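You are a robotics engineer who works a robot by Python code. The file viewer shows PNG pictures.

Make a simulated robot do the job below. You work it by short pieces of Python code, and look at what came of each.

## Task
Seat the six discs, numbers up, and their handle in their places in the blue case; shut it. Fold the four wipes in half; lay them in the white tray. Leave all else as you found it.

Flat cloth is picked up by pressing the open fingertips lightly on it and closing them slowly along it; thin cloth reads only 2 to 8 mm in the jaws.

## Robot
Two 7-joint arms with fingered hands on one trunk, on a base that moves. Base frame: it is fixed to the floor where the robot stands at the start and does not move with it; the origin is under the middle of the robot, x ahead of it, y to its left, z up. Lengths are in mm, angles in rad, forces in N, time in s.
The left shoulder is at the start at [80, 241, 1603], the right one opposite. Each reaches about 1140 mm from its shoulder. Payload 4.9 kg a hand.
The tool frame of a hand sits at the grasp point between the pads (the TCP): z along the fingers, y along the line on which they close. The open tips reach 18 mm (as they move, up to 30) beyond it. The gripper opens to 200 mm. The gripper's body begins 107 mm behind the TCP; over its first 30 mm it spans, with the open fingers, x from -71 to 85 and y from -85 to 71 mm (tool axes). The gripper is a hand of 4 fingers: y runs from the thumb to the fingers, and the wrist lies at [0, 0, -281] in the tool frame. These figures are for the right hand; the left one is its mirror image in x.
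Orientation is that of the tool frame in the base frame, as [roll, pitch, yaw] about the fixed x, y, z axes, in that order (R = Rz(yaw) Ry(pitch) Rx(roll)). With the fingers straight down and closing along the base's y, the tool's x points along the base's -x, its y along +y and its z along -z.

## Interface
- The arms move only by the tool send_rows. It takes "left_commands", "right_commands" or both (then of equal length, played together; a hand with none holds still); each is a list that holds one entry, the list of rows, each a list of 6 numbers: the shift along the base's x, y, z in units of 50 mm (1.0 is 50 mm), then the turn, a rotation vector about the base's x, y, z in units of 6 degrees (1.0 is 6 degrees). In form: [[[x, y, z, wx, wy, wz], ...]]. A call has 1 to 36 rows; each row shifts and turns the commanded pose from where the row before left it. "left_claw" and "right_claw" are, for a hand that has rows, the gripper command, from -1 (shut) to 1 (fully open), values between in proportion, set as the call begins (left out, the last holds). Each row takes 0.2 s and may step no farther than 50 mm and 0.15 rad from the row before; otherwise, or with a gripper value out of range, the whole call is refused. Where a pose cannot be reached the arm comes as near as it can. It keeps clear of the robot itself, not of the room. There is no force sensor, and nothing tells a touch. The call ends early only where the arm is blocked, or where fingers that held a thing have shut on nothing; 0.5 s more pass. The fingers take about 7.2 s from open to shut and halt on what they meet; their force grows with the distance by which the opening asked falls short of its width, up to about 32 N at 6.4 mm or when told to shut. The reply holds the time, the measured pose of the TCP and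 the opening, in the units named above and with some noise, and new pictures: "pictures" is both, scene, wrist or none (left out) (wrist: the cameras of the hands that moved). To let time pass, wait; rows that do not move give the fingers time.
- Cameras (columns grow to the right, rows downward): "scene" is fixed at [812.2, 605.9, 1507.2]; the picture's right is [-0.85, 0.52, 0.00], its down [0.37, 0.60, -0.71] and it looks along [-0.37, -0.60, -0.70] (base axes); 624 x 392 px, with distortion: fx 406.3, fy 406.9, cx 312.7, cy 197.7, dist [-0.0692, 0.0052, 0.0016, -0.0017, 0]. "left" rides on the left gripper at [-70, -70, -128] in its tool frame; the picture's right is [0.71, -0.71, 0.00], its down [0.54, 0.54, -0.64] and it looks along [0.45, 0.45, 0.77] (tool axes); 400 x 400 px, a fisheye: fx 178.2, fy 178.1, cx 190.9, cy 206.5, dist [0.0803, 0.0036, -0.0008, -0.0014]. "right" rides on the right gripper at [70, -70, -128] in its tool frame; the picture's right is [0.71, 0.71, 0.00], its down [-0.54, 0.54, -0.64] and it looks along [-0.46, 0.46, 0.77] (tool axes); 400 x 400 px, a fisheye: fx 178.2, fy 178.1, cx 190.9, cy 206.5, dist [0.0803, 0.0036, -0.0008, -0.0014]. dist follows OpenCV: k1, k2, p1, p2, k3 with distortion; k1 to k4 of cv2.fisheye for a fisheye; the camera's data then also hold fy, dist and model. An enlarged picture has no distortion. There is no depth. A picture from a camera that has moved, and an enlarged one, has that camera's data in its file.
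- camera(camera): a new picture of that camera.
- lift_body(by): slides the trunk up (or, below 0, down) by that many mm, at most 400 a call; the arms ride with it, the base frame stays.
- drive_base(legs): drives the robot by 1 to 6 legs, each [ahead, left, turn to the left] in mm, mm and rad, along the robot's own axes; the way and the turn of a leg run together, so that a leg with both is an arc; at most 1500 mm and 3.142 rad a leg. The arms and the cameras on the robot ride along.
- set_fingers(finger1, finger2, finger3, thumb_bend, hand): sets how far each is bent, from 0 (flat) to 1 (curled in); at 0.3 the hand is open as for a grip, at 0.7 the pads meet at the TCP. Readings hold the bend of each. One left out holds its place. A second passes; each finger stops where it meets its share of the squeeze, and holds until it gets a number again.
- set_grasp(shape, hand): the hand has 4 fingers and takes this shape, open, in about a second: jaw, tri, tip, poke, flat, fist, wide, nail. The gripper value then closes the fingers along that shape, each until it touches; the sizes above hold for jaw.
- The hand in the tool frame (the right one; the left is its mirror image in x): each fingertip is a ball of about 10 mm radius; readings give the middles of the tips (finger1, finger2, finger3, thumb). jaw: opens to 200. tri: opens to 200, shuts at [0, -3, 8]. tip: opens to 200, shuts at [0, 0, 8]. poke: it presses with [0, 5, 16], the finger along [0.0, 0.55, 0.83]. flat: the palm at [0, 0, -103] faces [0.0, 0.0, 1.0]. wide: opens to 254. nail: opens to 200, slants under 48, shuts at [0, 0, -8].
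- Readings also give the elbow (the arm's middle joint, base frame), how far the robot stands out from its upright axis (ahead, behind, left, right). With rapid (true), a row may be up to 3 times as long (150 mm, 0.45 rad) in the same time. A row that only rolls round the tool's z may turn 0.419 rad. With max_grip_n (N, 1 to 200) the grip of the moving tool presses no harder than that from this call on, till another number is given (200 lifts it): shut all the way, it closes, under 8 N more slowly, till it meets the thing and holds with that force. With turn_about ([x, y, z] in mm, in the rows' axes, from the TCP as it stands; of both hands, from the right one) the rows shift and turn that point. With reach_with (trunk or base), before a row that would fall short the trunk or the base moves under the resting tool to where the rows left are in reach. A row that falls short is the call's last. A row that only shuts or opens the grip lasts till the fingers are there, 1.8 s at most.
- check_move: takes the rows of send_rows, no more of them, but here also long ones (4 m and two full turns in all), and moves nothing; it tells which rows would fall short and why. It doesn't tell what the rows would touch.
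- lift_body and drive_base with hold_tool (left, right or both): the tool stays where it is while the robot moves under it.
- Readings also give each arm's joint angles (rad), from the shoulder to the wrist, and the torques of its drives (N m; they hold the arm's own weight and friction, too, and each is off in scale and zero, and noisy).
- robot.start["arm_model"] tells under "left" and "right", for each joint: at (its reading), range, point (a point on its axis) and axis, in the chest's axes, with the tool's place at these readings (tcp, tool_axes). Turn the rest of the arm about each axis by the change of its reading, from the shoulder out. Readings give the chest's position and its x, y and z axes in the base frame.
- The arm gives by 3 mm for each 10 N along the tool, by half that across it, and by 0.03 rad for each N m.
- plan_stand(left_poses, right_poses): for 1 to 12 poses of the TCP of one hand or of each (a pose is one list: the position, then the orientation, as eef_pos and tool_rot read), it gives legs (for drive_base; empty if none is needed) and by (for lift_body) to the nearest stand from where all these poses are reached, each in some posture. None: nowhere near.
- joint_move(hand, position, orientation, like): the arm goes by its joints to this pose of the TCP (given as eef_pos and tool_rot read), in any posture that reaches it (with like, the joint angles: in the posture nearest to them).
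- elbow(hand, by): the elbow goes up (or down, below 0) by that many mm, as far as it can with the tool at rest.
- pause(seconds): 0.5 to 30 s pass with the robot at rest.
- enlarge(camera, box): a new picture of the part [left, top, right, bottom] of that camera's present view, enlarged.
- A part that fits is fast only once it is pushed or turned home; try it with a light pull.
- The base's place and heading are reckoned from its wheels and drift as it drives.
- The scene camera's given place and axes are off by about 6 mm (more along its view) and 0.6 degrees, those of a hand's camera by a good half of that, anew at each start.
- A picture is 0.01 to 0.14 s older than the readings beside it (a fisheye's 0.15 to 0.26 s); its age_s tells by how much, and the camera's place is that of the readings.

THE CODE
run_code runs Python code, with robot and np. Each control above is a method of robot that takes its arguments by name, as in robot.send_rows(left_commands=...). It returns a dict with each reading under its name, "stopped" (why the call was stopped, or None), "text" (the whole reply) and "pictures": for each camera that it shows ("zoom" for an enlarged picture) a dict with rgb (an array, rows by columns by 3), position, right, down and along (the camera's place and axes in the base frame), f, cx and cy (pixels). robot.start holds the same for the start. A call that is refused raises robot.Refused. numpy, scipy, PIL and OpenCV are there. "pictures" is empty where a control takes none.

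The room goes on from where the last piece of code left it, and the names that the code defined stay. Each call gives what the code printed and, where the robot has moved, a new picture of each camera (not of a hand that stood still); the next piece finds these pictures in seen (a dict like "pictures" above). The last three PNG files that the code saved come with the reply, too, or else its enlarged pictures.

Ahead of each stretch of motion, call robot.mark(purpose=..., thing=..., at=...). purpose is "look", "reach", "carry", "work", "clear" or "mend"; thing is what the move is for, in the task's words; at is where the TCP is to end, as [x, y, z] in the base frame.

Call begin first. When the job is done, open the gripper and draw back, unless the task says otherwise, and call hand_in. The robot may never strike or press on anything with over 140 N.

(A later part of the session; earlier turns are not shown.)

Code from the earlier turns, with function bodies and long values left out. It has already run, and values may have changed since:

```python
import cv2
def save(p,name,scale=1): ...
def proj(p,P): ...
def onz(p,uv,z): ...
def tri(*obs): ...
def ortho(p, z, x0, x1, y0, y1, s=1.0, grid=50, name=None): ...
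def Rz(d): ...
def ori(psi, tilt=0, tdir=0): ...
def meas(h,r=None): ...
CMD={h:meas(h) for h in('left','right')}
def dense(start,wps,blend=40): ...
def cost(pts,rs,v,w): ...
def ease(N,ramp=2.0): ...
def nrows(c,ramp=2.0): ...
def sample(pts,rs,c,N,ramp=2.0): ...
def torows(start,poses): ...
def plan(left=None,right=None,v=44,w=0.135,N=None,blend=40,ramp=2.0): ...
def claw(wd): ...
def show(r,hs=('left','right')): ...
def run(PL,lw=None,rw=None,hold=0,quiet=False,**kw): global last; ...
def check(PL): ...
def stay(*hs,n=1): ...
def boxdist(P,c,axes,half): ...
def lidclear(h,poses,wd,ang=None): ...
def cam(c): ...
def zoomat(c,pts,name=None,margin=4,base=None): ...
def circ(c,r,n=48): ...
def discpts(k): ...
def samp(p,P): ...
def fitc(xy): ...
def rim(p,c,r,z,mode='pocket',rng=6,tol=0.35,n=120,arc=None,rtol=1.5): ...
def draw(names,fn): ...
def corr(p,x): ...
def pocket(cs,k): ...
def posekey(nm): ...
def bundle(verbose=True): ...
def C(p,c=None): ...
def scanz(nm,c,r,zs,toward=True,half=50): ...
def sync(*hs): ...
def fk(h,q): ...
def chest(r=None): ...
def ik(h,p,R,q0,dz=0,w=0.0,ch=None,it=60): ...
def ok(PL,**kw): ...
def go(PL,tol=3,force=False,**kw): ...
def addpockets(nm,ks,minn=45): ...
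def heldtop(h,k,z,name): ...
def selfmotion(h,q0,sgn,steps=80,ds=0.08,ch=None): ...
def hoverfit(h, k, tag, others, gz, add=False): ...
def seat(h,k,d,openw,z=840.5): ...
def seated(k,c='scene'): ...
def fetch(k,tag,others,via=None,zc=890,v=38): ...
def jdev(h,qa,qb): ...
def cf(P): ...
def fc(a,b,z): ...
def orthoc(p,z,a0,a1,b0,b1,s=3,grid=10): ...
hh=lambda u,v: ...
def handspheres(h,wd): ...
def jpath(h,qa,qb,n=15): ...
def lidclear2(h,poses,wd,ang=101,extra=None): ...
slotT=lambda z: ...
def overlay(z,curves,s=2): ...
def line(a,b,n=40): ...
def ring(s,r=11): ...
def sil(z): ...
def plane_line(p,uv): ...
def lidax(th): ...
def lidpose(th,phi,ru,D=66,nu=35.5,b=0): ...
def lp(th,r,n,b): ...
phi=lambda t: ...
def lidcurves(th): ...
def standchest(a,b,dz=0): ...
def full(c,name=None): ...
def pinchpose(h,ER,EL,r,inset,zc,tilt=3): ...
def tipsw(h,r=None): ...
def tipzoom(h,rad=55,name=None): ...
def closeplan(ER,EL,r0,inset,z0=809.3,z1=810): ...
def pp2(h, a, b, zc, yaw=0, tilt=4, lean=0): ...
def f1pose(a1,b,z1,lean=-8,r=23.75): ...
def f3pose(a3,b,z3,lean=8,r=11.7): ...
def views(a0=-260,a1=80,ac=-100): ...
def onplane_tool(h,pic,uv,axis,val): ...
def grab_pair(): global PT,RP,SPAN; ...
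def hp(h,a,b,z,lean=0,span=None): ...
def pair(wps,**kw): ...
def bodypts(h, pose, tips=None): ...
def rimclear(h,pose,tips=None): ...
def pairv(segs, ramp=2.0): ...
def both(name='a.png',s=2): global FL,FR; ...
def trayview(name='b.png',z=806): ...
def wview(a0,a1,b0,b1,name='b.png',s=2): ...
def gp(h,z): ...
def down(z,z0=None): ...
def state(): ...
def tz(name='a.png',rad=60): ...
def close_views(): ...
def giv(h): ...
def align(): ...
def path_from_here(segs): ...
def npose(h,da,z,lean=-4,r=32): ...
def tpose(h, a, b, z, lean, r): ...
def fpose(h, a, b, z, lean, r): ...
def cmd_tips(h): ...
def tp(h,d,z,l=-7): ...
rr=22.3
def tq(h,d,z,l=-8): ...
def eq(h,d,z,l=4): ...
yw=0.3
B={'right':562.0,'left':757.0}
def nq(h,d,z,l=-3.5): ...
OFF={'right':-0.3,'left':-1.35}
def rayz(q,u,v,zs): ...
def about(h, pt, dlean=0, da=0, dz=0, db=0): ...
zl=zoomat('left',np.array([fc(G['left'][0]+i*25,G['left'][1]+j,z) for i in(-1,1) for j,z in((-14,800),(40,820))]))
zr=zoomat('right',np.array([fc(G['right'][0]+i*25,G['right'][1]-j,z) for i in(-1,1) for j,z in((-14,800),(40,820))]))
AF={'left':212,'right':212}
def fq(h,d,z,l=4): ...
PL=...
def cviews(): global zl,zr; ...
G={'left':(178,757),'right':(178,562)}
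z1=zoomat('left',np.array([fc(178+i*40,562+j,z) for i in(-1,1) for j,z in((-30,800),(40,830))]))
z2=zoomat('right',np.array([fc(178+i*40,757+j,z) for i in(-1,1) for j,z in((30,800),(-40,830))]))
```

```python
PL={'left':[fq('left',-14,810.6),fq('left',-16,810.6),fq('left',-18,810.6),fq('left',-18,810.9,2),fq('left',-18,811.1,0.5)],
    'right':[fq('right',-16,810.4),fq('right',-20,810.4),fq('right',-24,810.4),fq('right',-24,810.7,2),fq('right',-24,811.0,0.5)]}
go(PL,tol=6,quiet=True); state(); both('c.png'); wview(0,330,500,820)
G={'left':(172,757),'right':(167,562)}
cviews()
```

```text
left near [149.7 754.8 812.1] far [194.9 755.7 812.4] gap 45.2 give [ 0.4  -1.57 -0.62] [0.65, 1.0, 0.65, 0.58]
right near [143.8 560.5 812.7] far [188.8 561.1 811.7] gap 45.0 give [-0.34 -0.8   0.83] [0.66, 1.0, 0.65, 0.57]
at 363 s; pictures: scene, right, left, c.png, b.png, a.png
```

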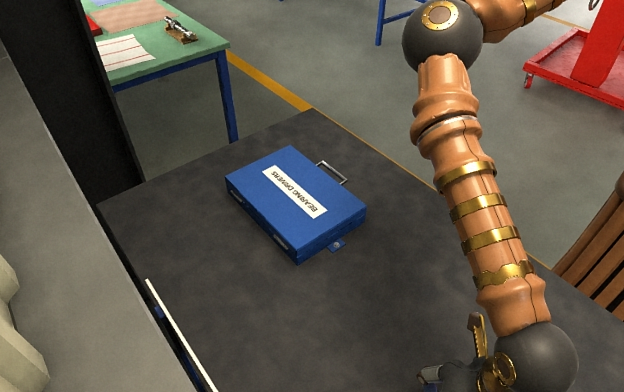

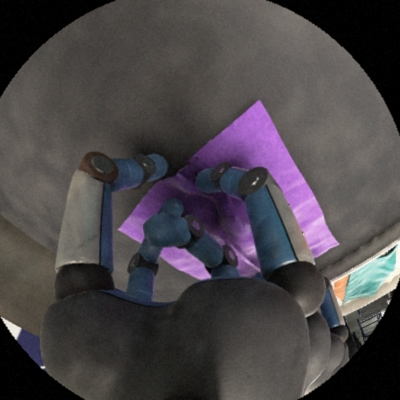

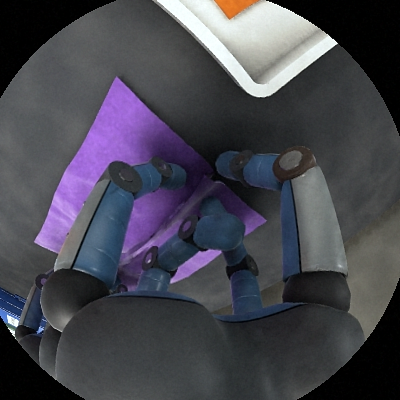

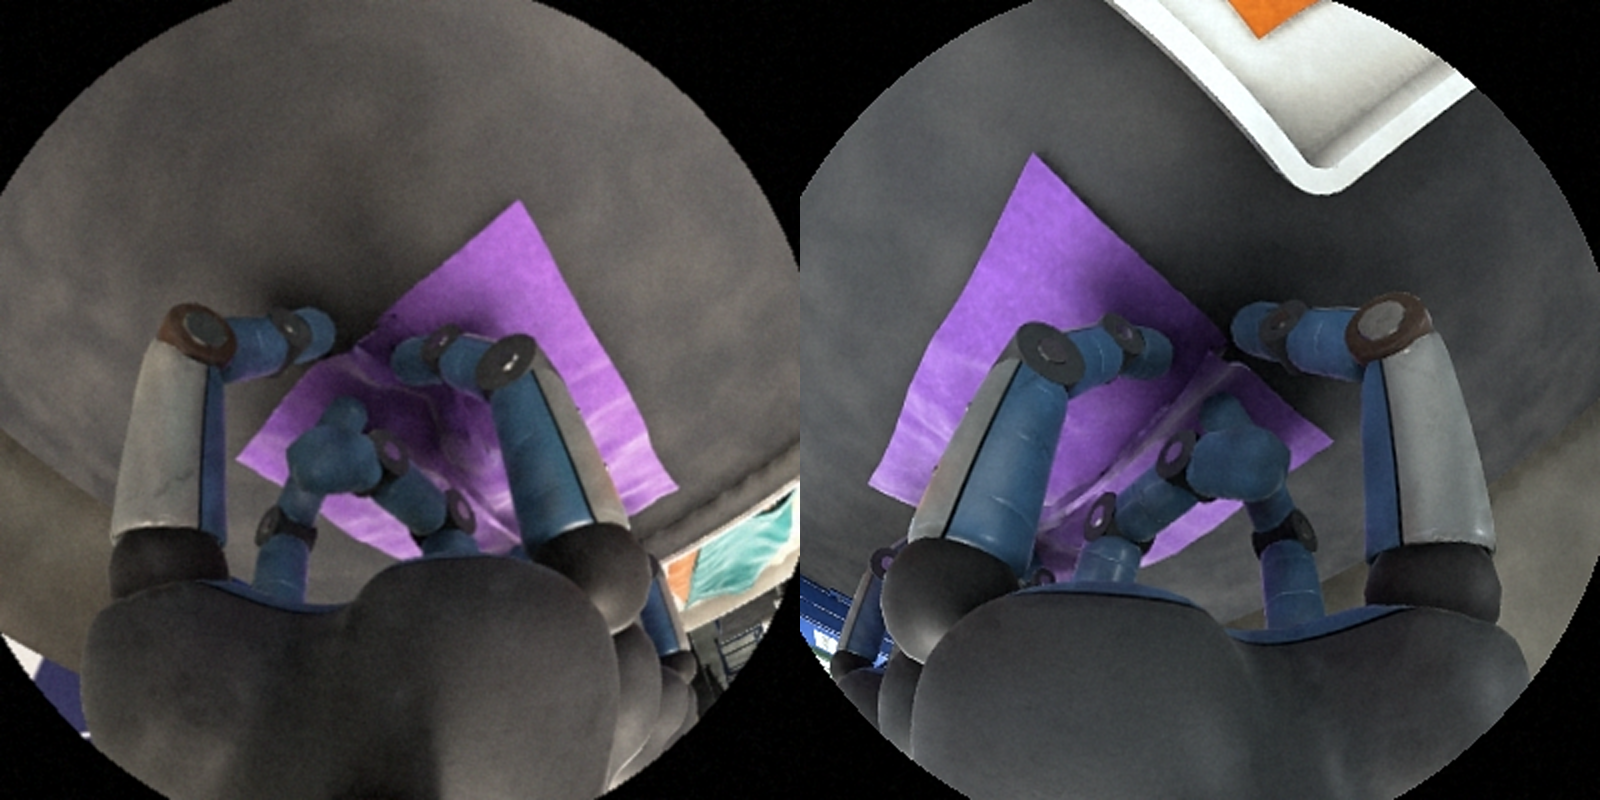

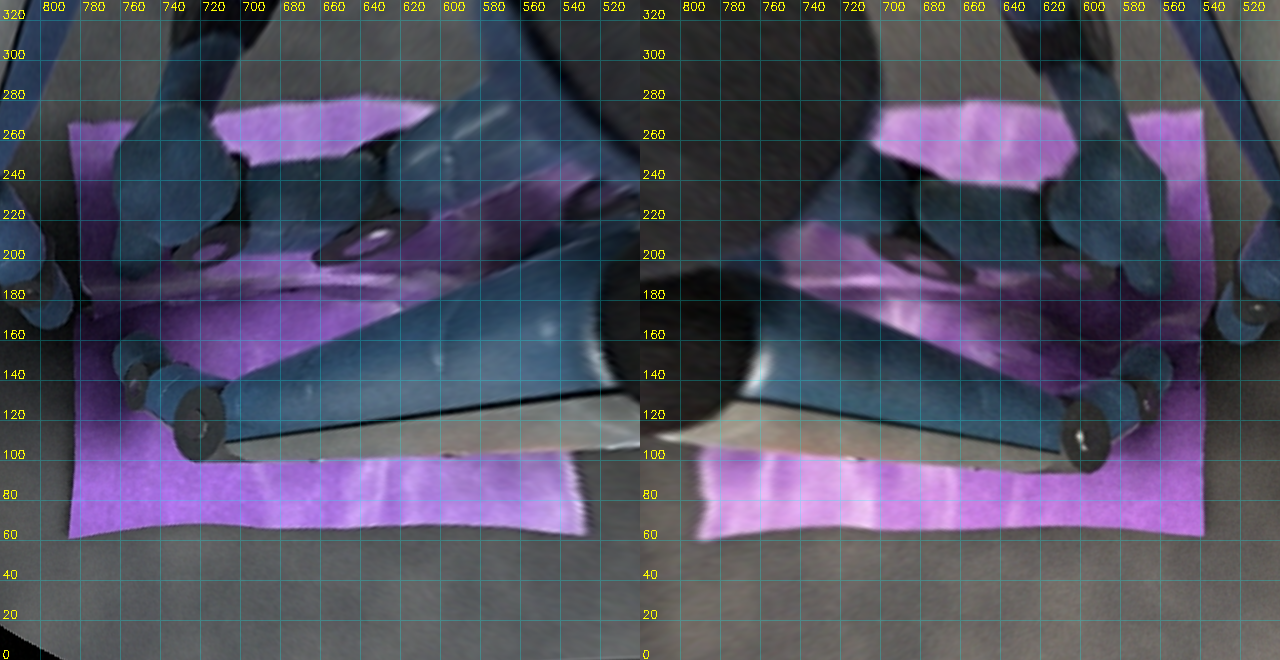

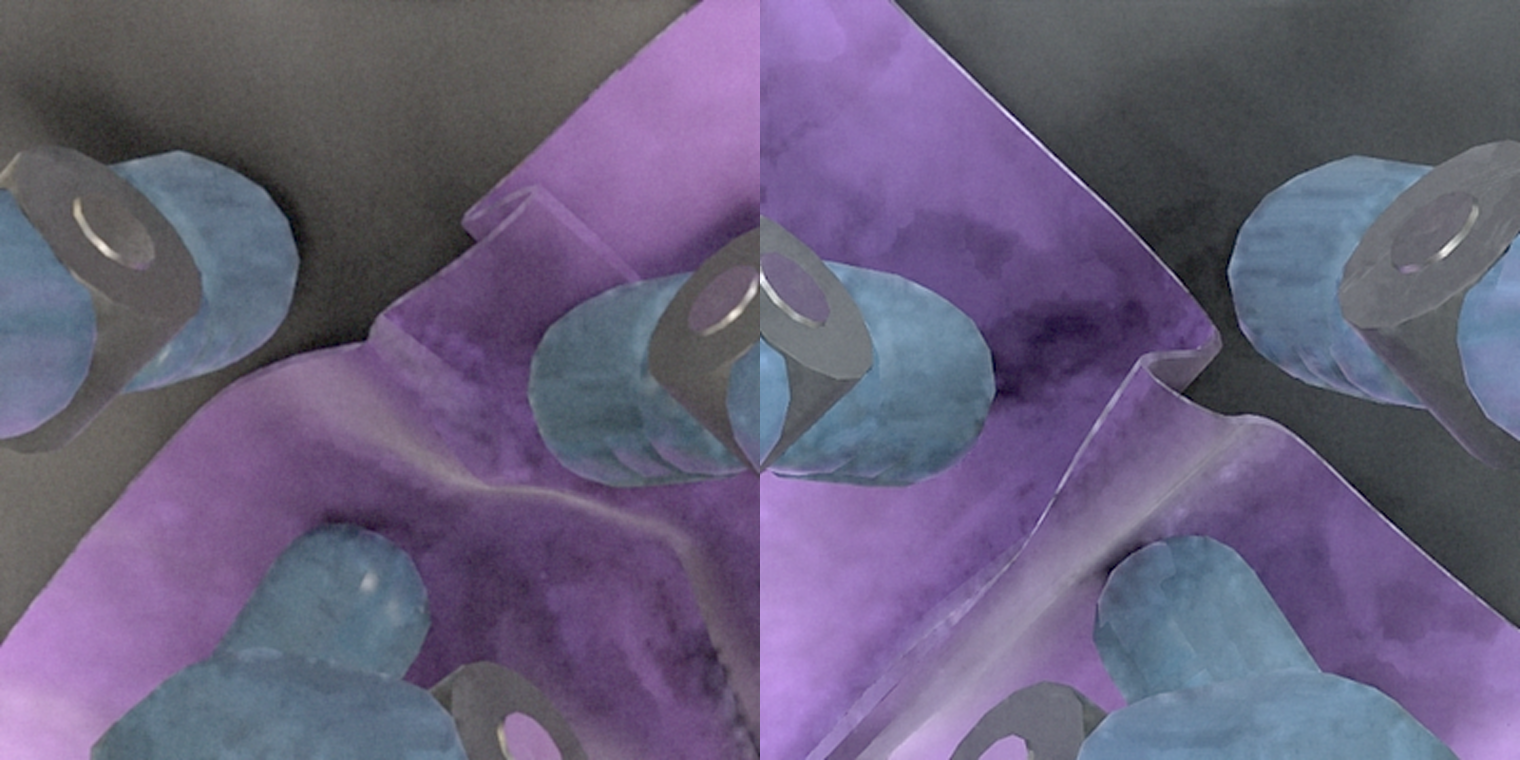

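```python
last=robot.set_fingers(finger1=0.72,finger3=0.72,hand='right')
last=robot.set_fingers(finger1=0.72,finger3=0.72,hand='left')
state(); both('c.png'); wview(0,330,500,820); cviews()
```

```text
left near [164.1 754.4 814. ] far [185.7 755.1 811.8] gap 21.7 give [ 1.1  -1.67 -0.22] [0.71, 1.0, 0.69, 0.58]
right near [158.5 561.7 814.3] far [177.9 561.7 812. ] gap 19.5 give [-0.04 -1.1   0.63] [0.71, 1.0, 0.69, 0.57]
at 365 s; pictures: scene, right, left, c.png, b.png, a.png
```

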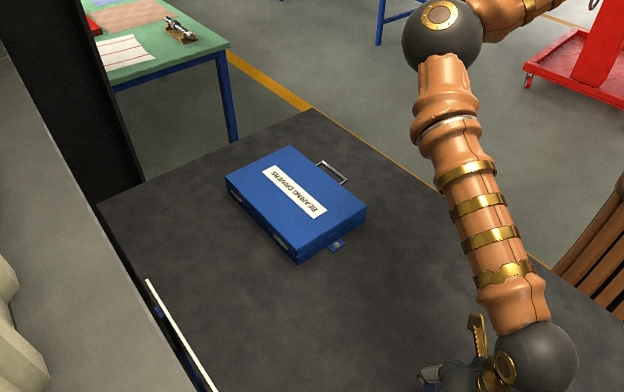

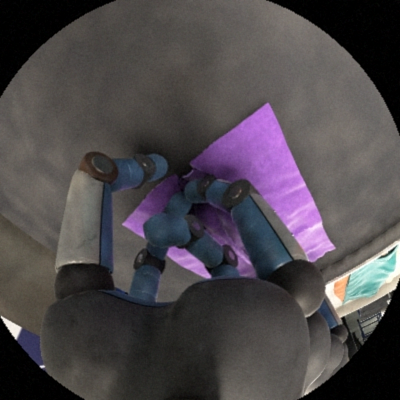

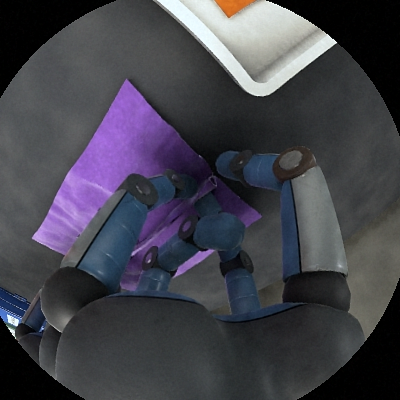

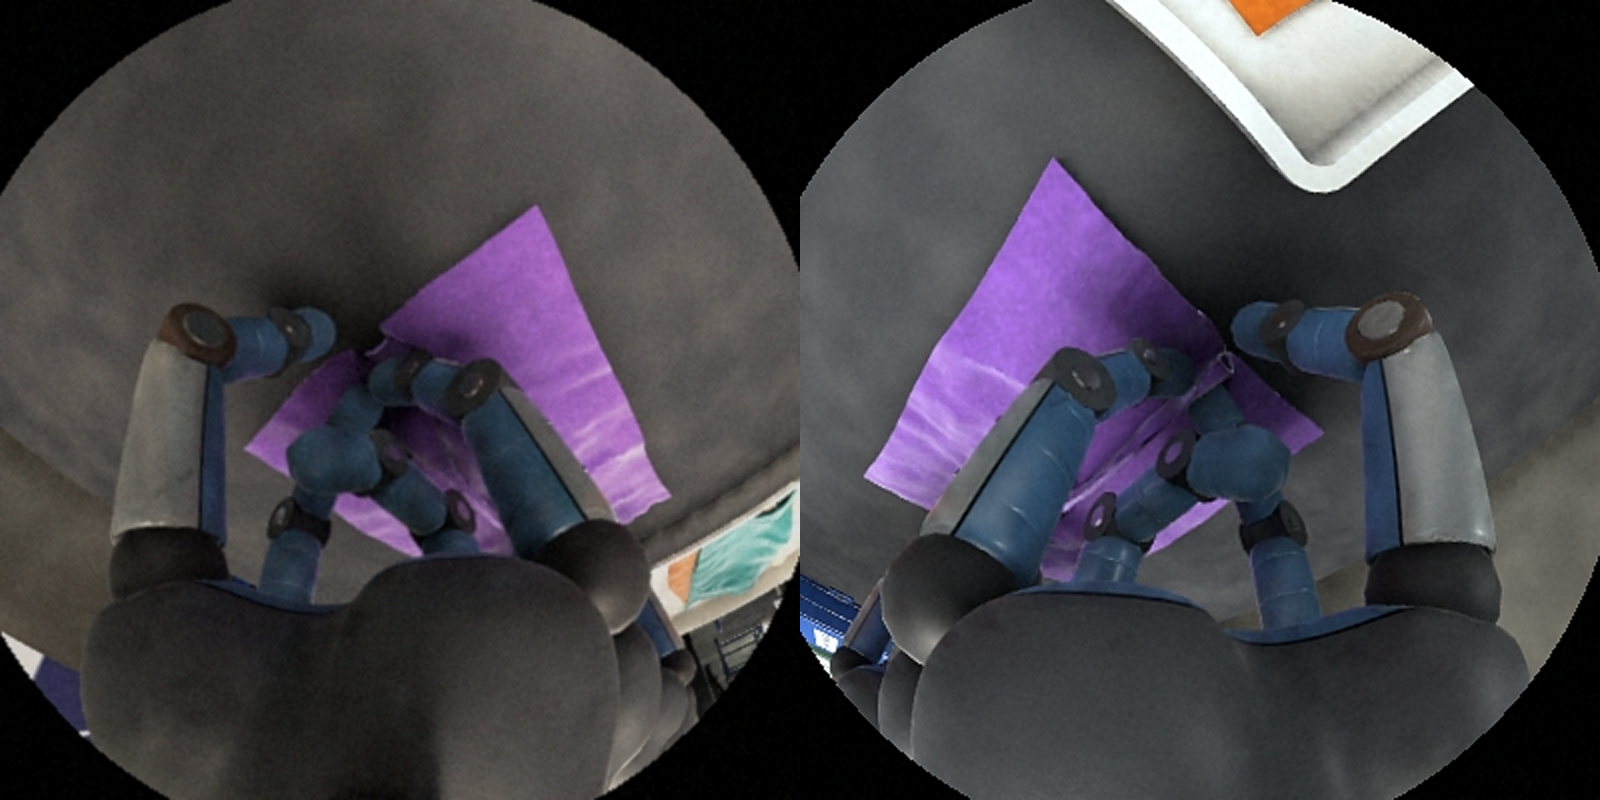

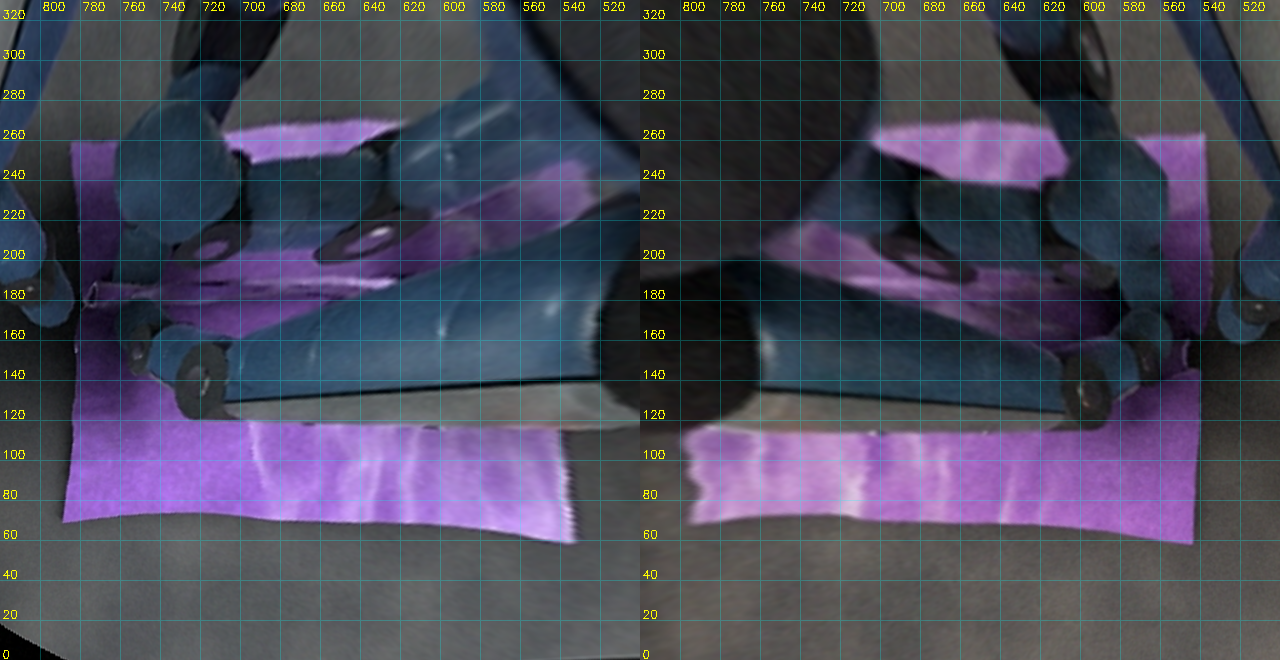

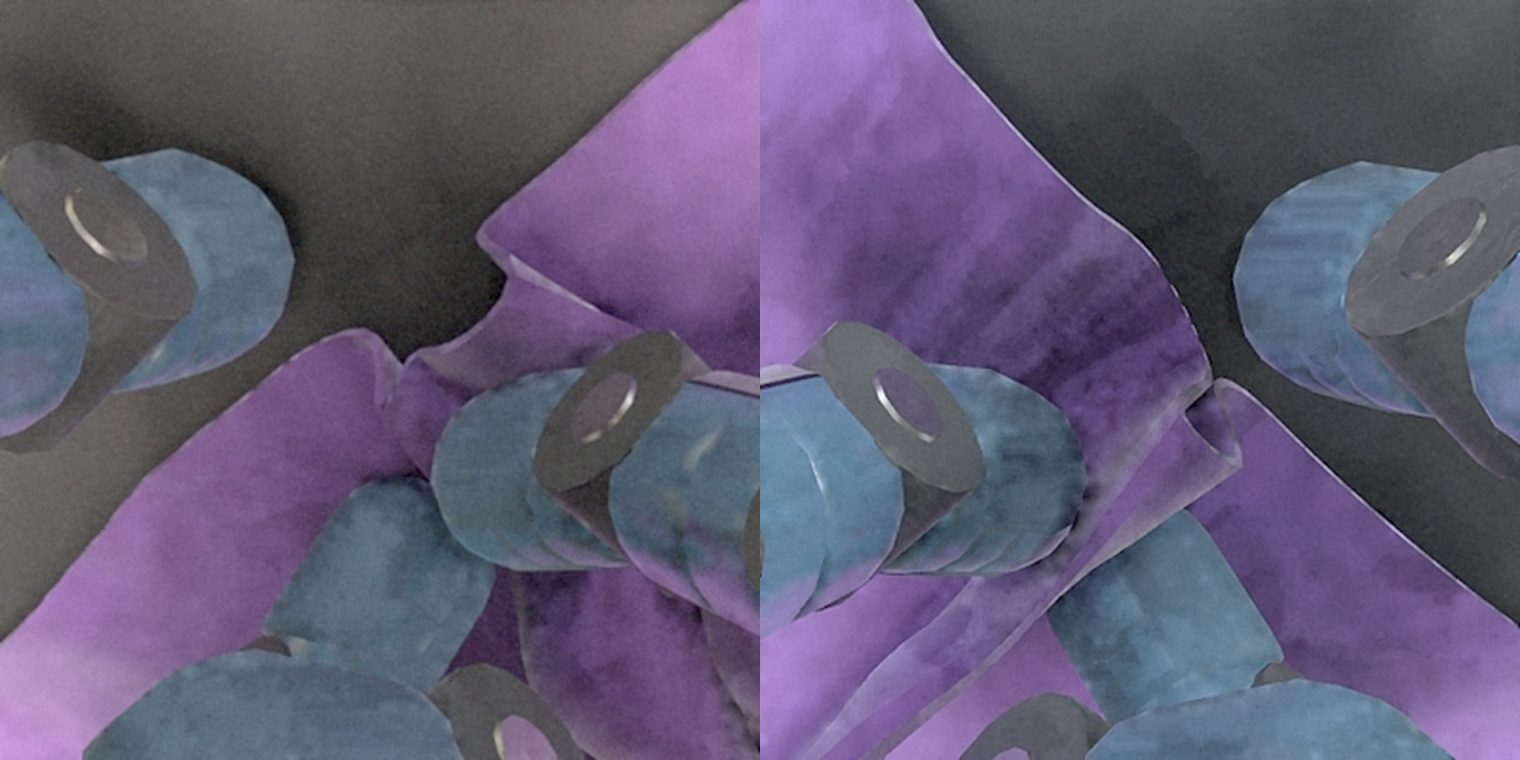

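```python
z1=zoomat('right',np.array([fc(168+i*32,562+j,z) for i in(-1,1) for j,z in((-25,800),(70,820))]))
z2=zoomat('left',np.array([fc(168+i*40,600+j,z) for i in(-1,1) for j,z in((-60,800),(90,830))]))
save(np.hstack([cv2.resize(np.clip((q['rgb']/255.)**0.55*255,0,255).astype(np.uint8),(780,780),interpolation=cv2.INTER_CUBIC) for q in(z1,z2)]),'a.png')
for i in range(4):
    r=robot.camera(camera='right')
    if 'right_fingertips' in r:
        t=np.array(r['right_fingertips']); print(np.linalg.norm(t[0]-t[2]).round(1),t[0],t[2])
print(last['right_fingertips'],last['left_fingertips'])
```

```text
[[7.0, 0.7, 5.8], [-0.6, -26.8, -56.5], [-12.4, 0.8, 8.0], [0.5, -41.7, 8.5]] [[-8.5, 0.5, 6.4], [-0.5, -26.1, -57.4], [13.1, 0.1, 8.6], [0.1, -40.0, 8.0]]
at 365 s; pictures: a.png
```

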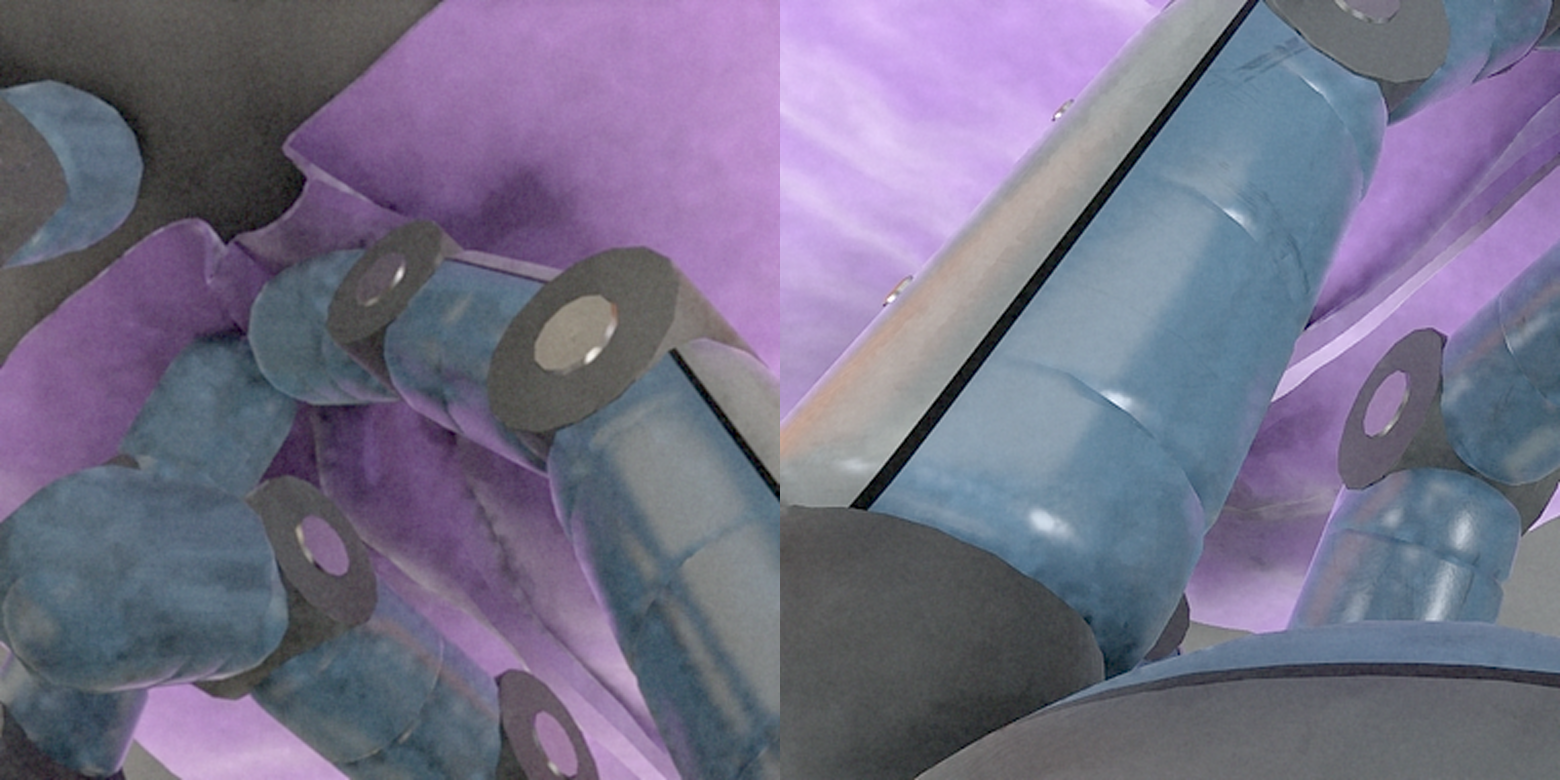

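```python
robot.mark(purpose='carry',thing='purple wipe',at=[float(v) for v in CMD['right'][0]+np.array([0,0,24])])
PL={h:[(CMD[h][0]+np.array([0,0,z]),CMD[h][1]) for z in(3,9,16,22,24)] for h in('left','right')}
go(PL,tol=6,quiet=True); state(); both('c.png'); wview(0,330,500,820)
zl=zoomat('left',np.array([fc(172+i*32,757+j,z) for i in(-1,1) for j,z in((25,800),(-40,845))]))
zr=zoomat('right',np.array([fc(168+i*32,562+j,z) for i in(-1,1) for j,z in((-25,800),(40,845))]))
save(np.hstack([cv2.resize(np.clip((q['rgb']/255.)**0.6*255,0,255).astype(np.uint8),(760,760),interpolation=cv2.INTER_CUBIC) for q in(zr,zl)]),'a.png')
```

```text
left near [162.6 755.6 835.5] far [183.7 755.5 834.7] gap 21.1 give [ 0.1  -1.27 -1.42] [0.71, 1.0, 0.69, 0.58]
right near [157.6 561.5 837.8] far [175.3 562.2 837.1] gap 17.7 give [-0.94 -1.4   0.13] [0.71, 1.0, 0.7, 0.57]
at 367 s; pictures: scene, right, left, c.png, b.png, a.png
```

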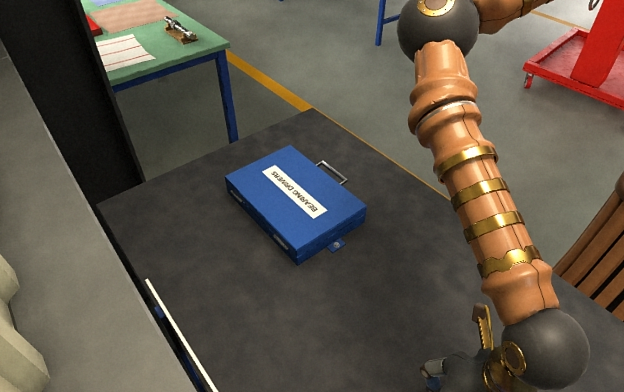

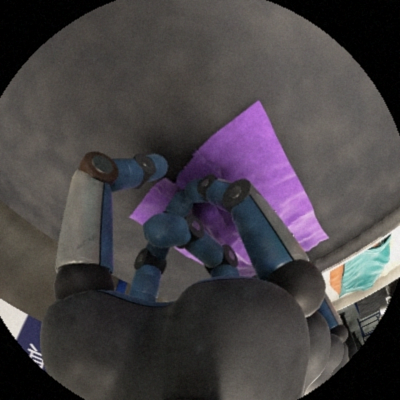

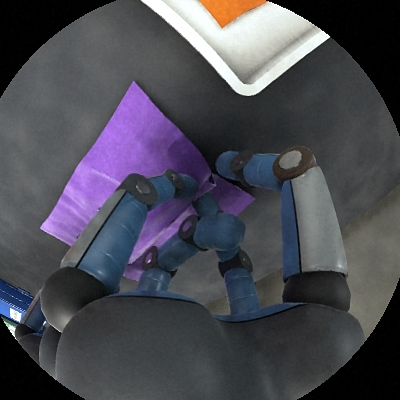

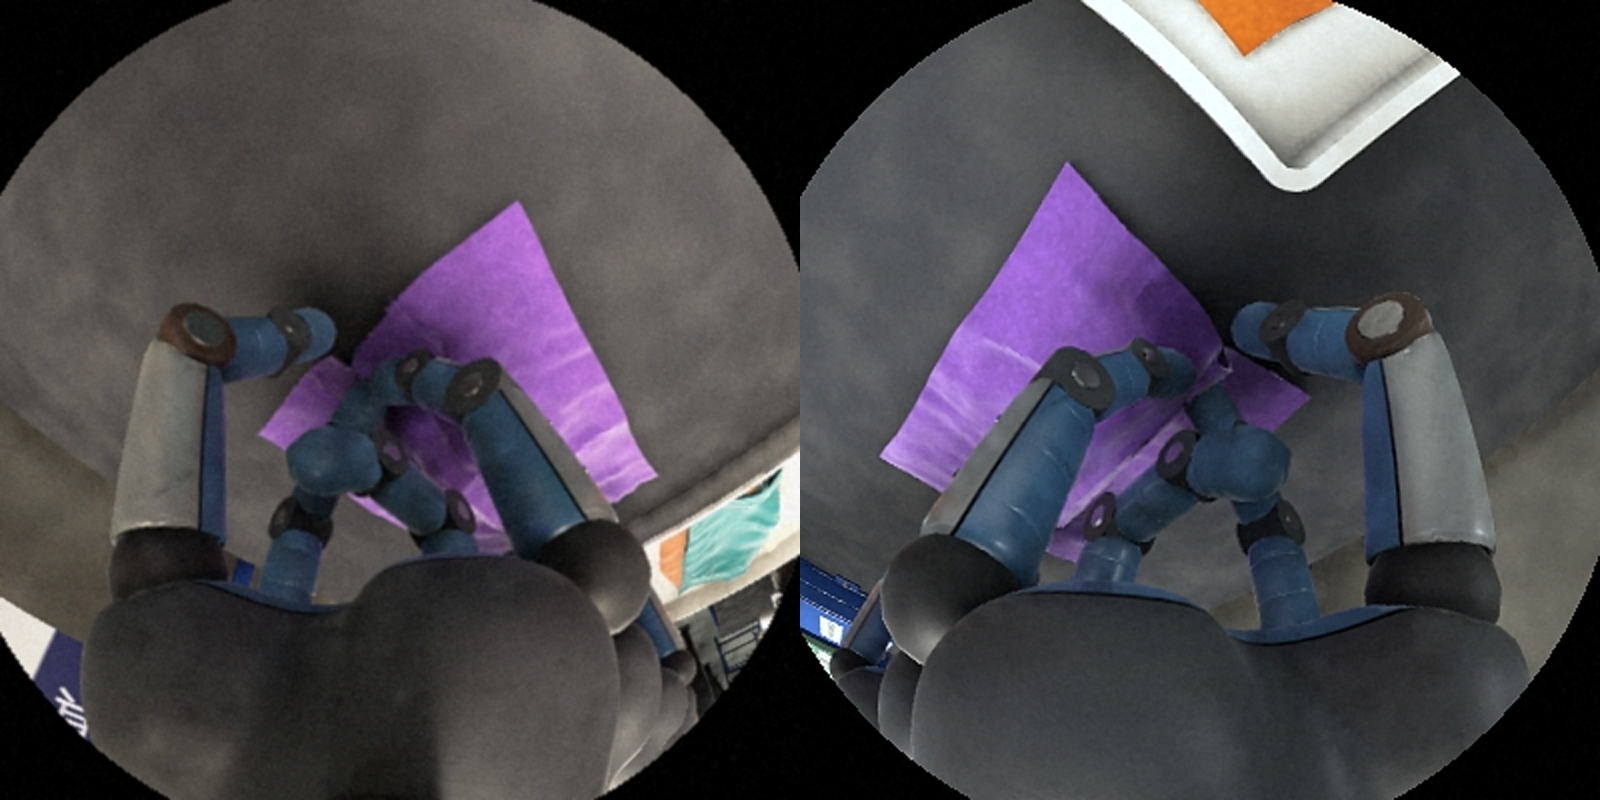

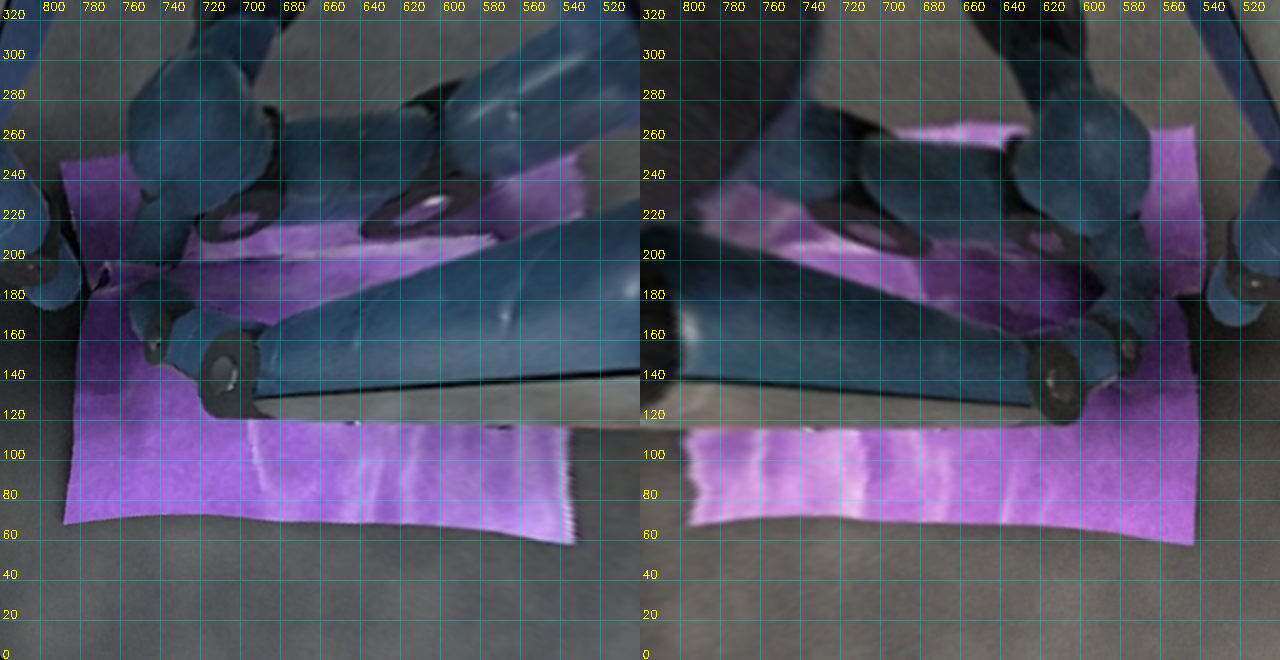

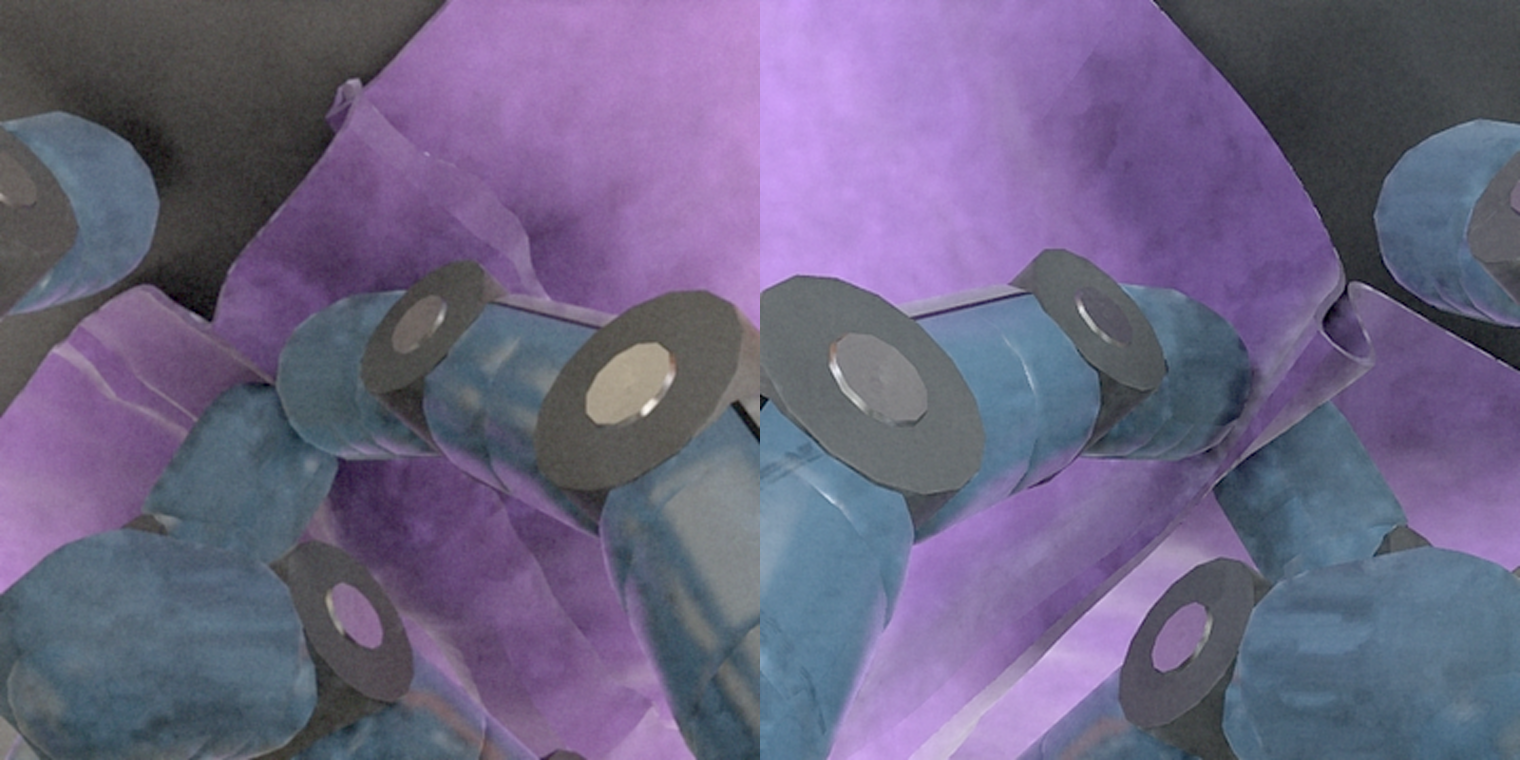

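```python
robot.mark(purpose='mend',thing='purple wipe',at=[float(v) for v in pp2('right',168,562,811.5,yaw=yw)[0]])
last=robot.set_fingers(finger1=0.635,finger3=0.635,hand='right')
state(); both('c.png'); wview(0,330,500,820)
zr=zoomat('right',np.array([fc(168+i*45,562+j,z) for i in(-1,1) for j,z in((-28,800),(60,830))]))
save(cv2.resize(np.clip((zr['rgb']/255.)**0.6*255,0,255).astype(np.uint8),None,fx=2.5,fy=2.5,interpolation=cv2.INTER_CUBIC),'a.png')
```

```text
left near [162.4 755.4 835.4] far [182.2 754.8 834.5] gap 19.8 give [-0.   -1.57 -1.52] [0.71, 1.0, 0.69, 0.58]
right near [138.3 560.5 836.3] far [191.1 560.9 835.7] gap 52.8 give [-1.14 -1.4  -0.07] [0.64, 1.0, 0.63, 0.57]
at 368 s; pictures: scene, right, c.png, b.png, a.png
```

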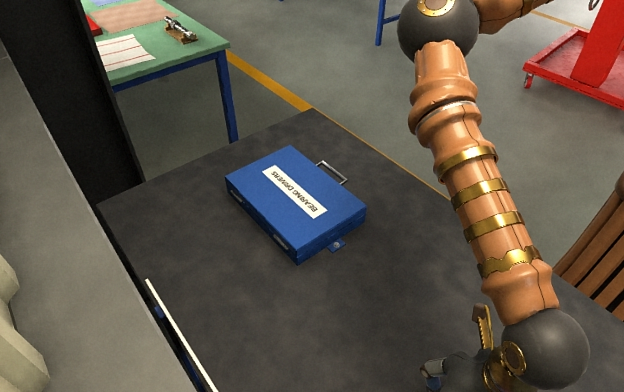

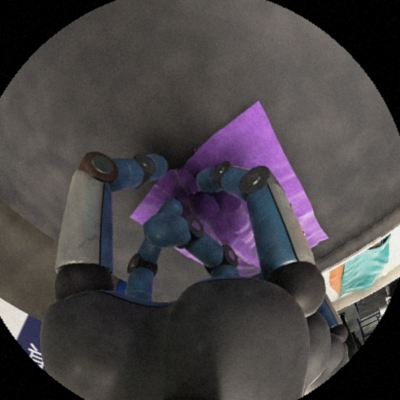

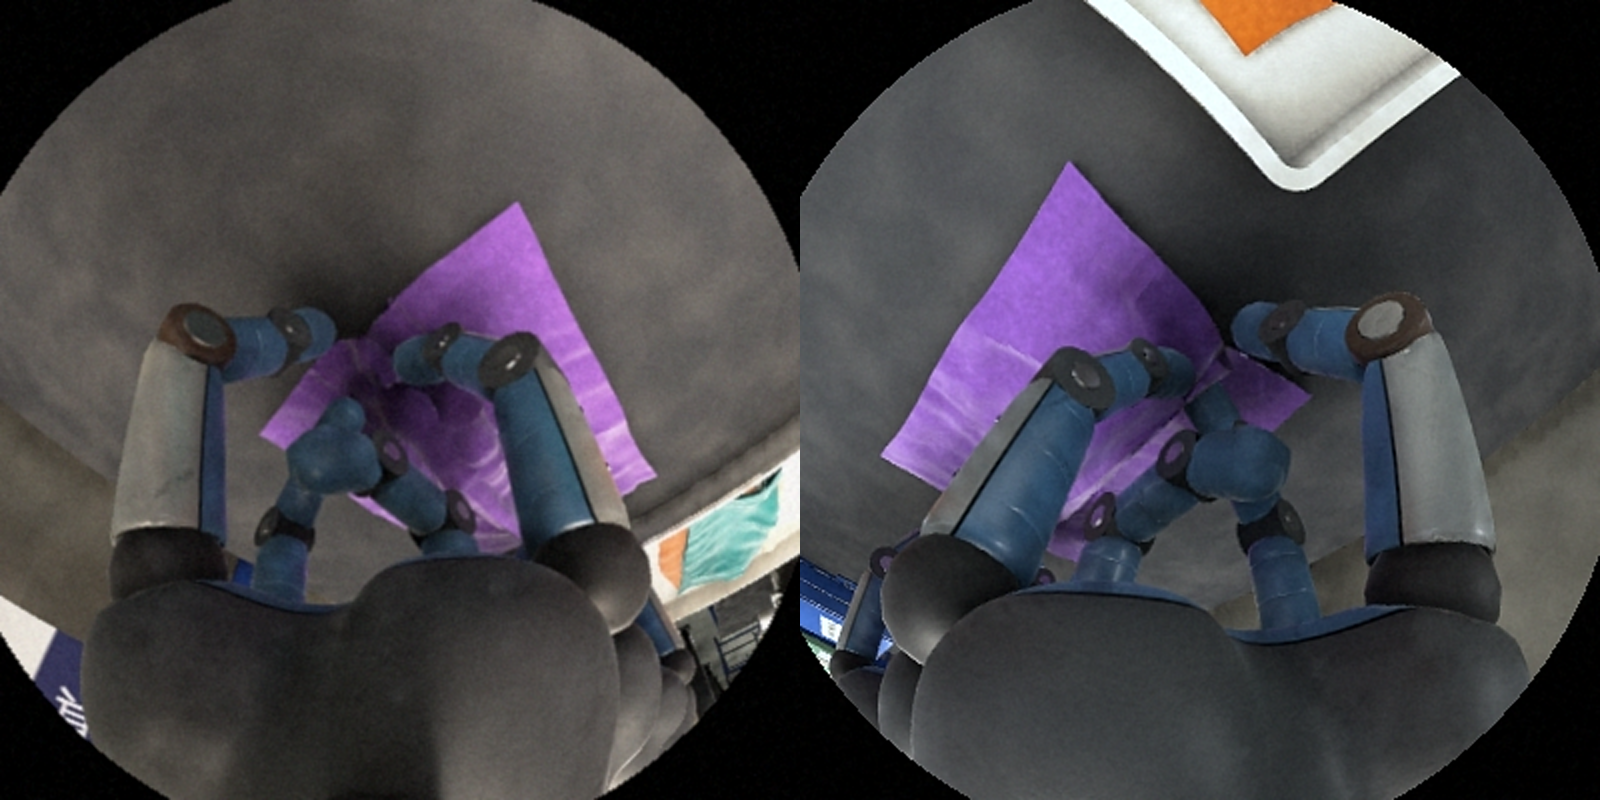

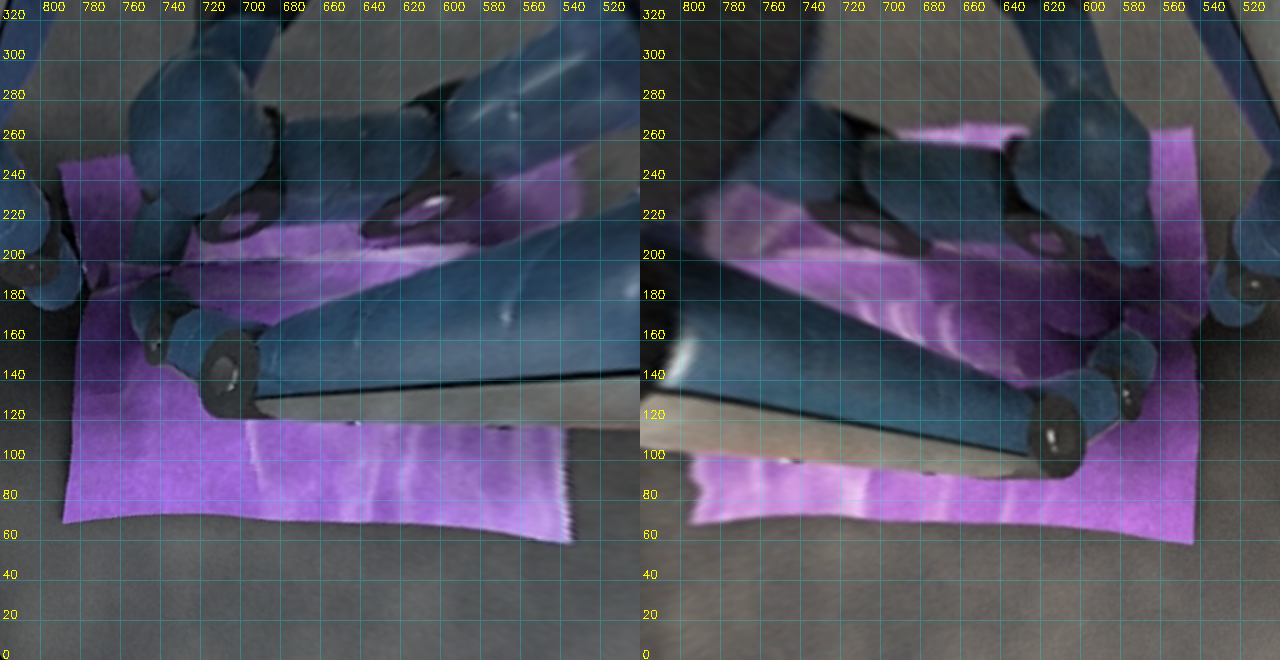

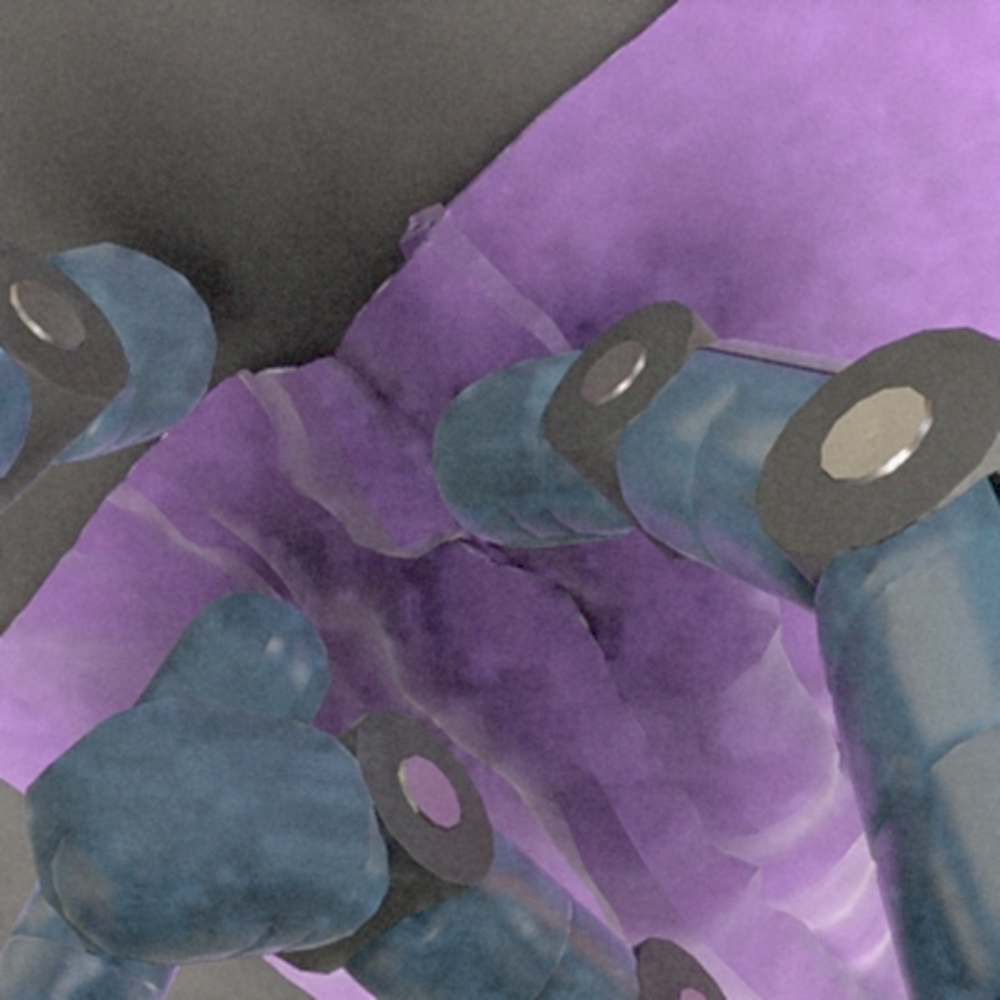

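```python
last=robot.set_fingers(finger3=0.56,hand='right')
T=np.array(last['right_fingertips']); print(T)
tn=np.array([26.3,0.3,T[0][2]]) if T[0][0]>0 else None
def rq(a,z,lean,tip,b=564):
    # right hand pose that puts the fingertip 'tip' (tool frame) at (a,b,z)
    R=pp2('right',0,0,0,yaw=yw,lean=lean)[1]
    return fc(a,b,z-OFF['right'])-R.apply(tip),R
tn=np.array([26.3,0.3,8.8])
PL={'right':[rq(a,z,l,tn) for a,z,l in((133,835.5,-1),(125,832,-3),(121,825,-4),(120,818,-4),(120,813.5,-4))]}
go(PL,tol=6,quiet=True); state(); both('c.png'); wview(0,330,500,820)
def rview(a=160):
    global zr
    zr=zoomat('right',np.array([fc(a+i*45,562+j,z) for i in(-1,1) for j,z in((-28,800),(60,830))]))
    save(cv2.resize(np.clip((zr['rgb']/255.)**0.6*255,0,255).astype(np.uint8),None,fx=2.5,fy=2.5,interpolation=cv2.INTER_CUBIC),'a.png')
rview()
```

```text
[[ 26.5   0.1   8. ]
 [ -0.6 -26.8 -56.5]
 [-42.5   0.3   8.7]
 [  0.5 -41.7   8.5]]
left near [162.4 755.4 835.4] far [182.2 754.8 834.5] gap 19.8 give [-0.   -1.57 -1.52] [0.71, 1.0, 0.69, 0.58]
right near [119.  563.4 814.3] far [190.1 563.7 818.9] gap 71.2 give [-0.61 -0.62 -0.41] [0.63, 1.0, 0.56, 0.57]
at 370 s; pictures: scene, right, c.png, b.png, a.png
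```

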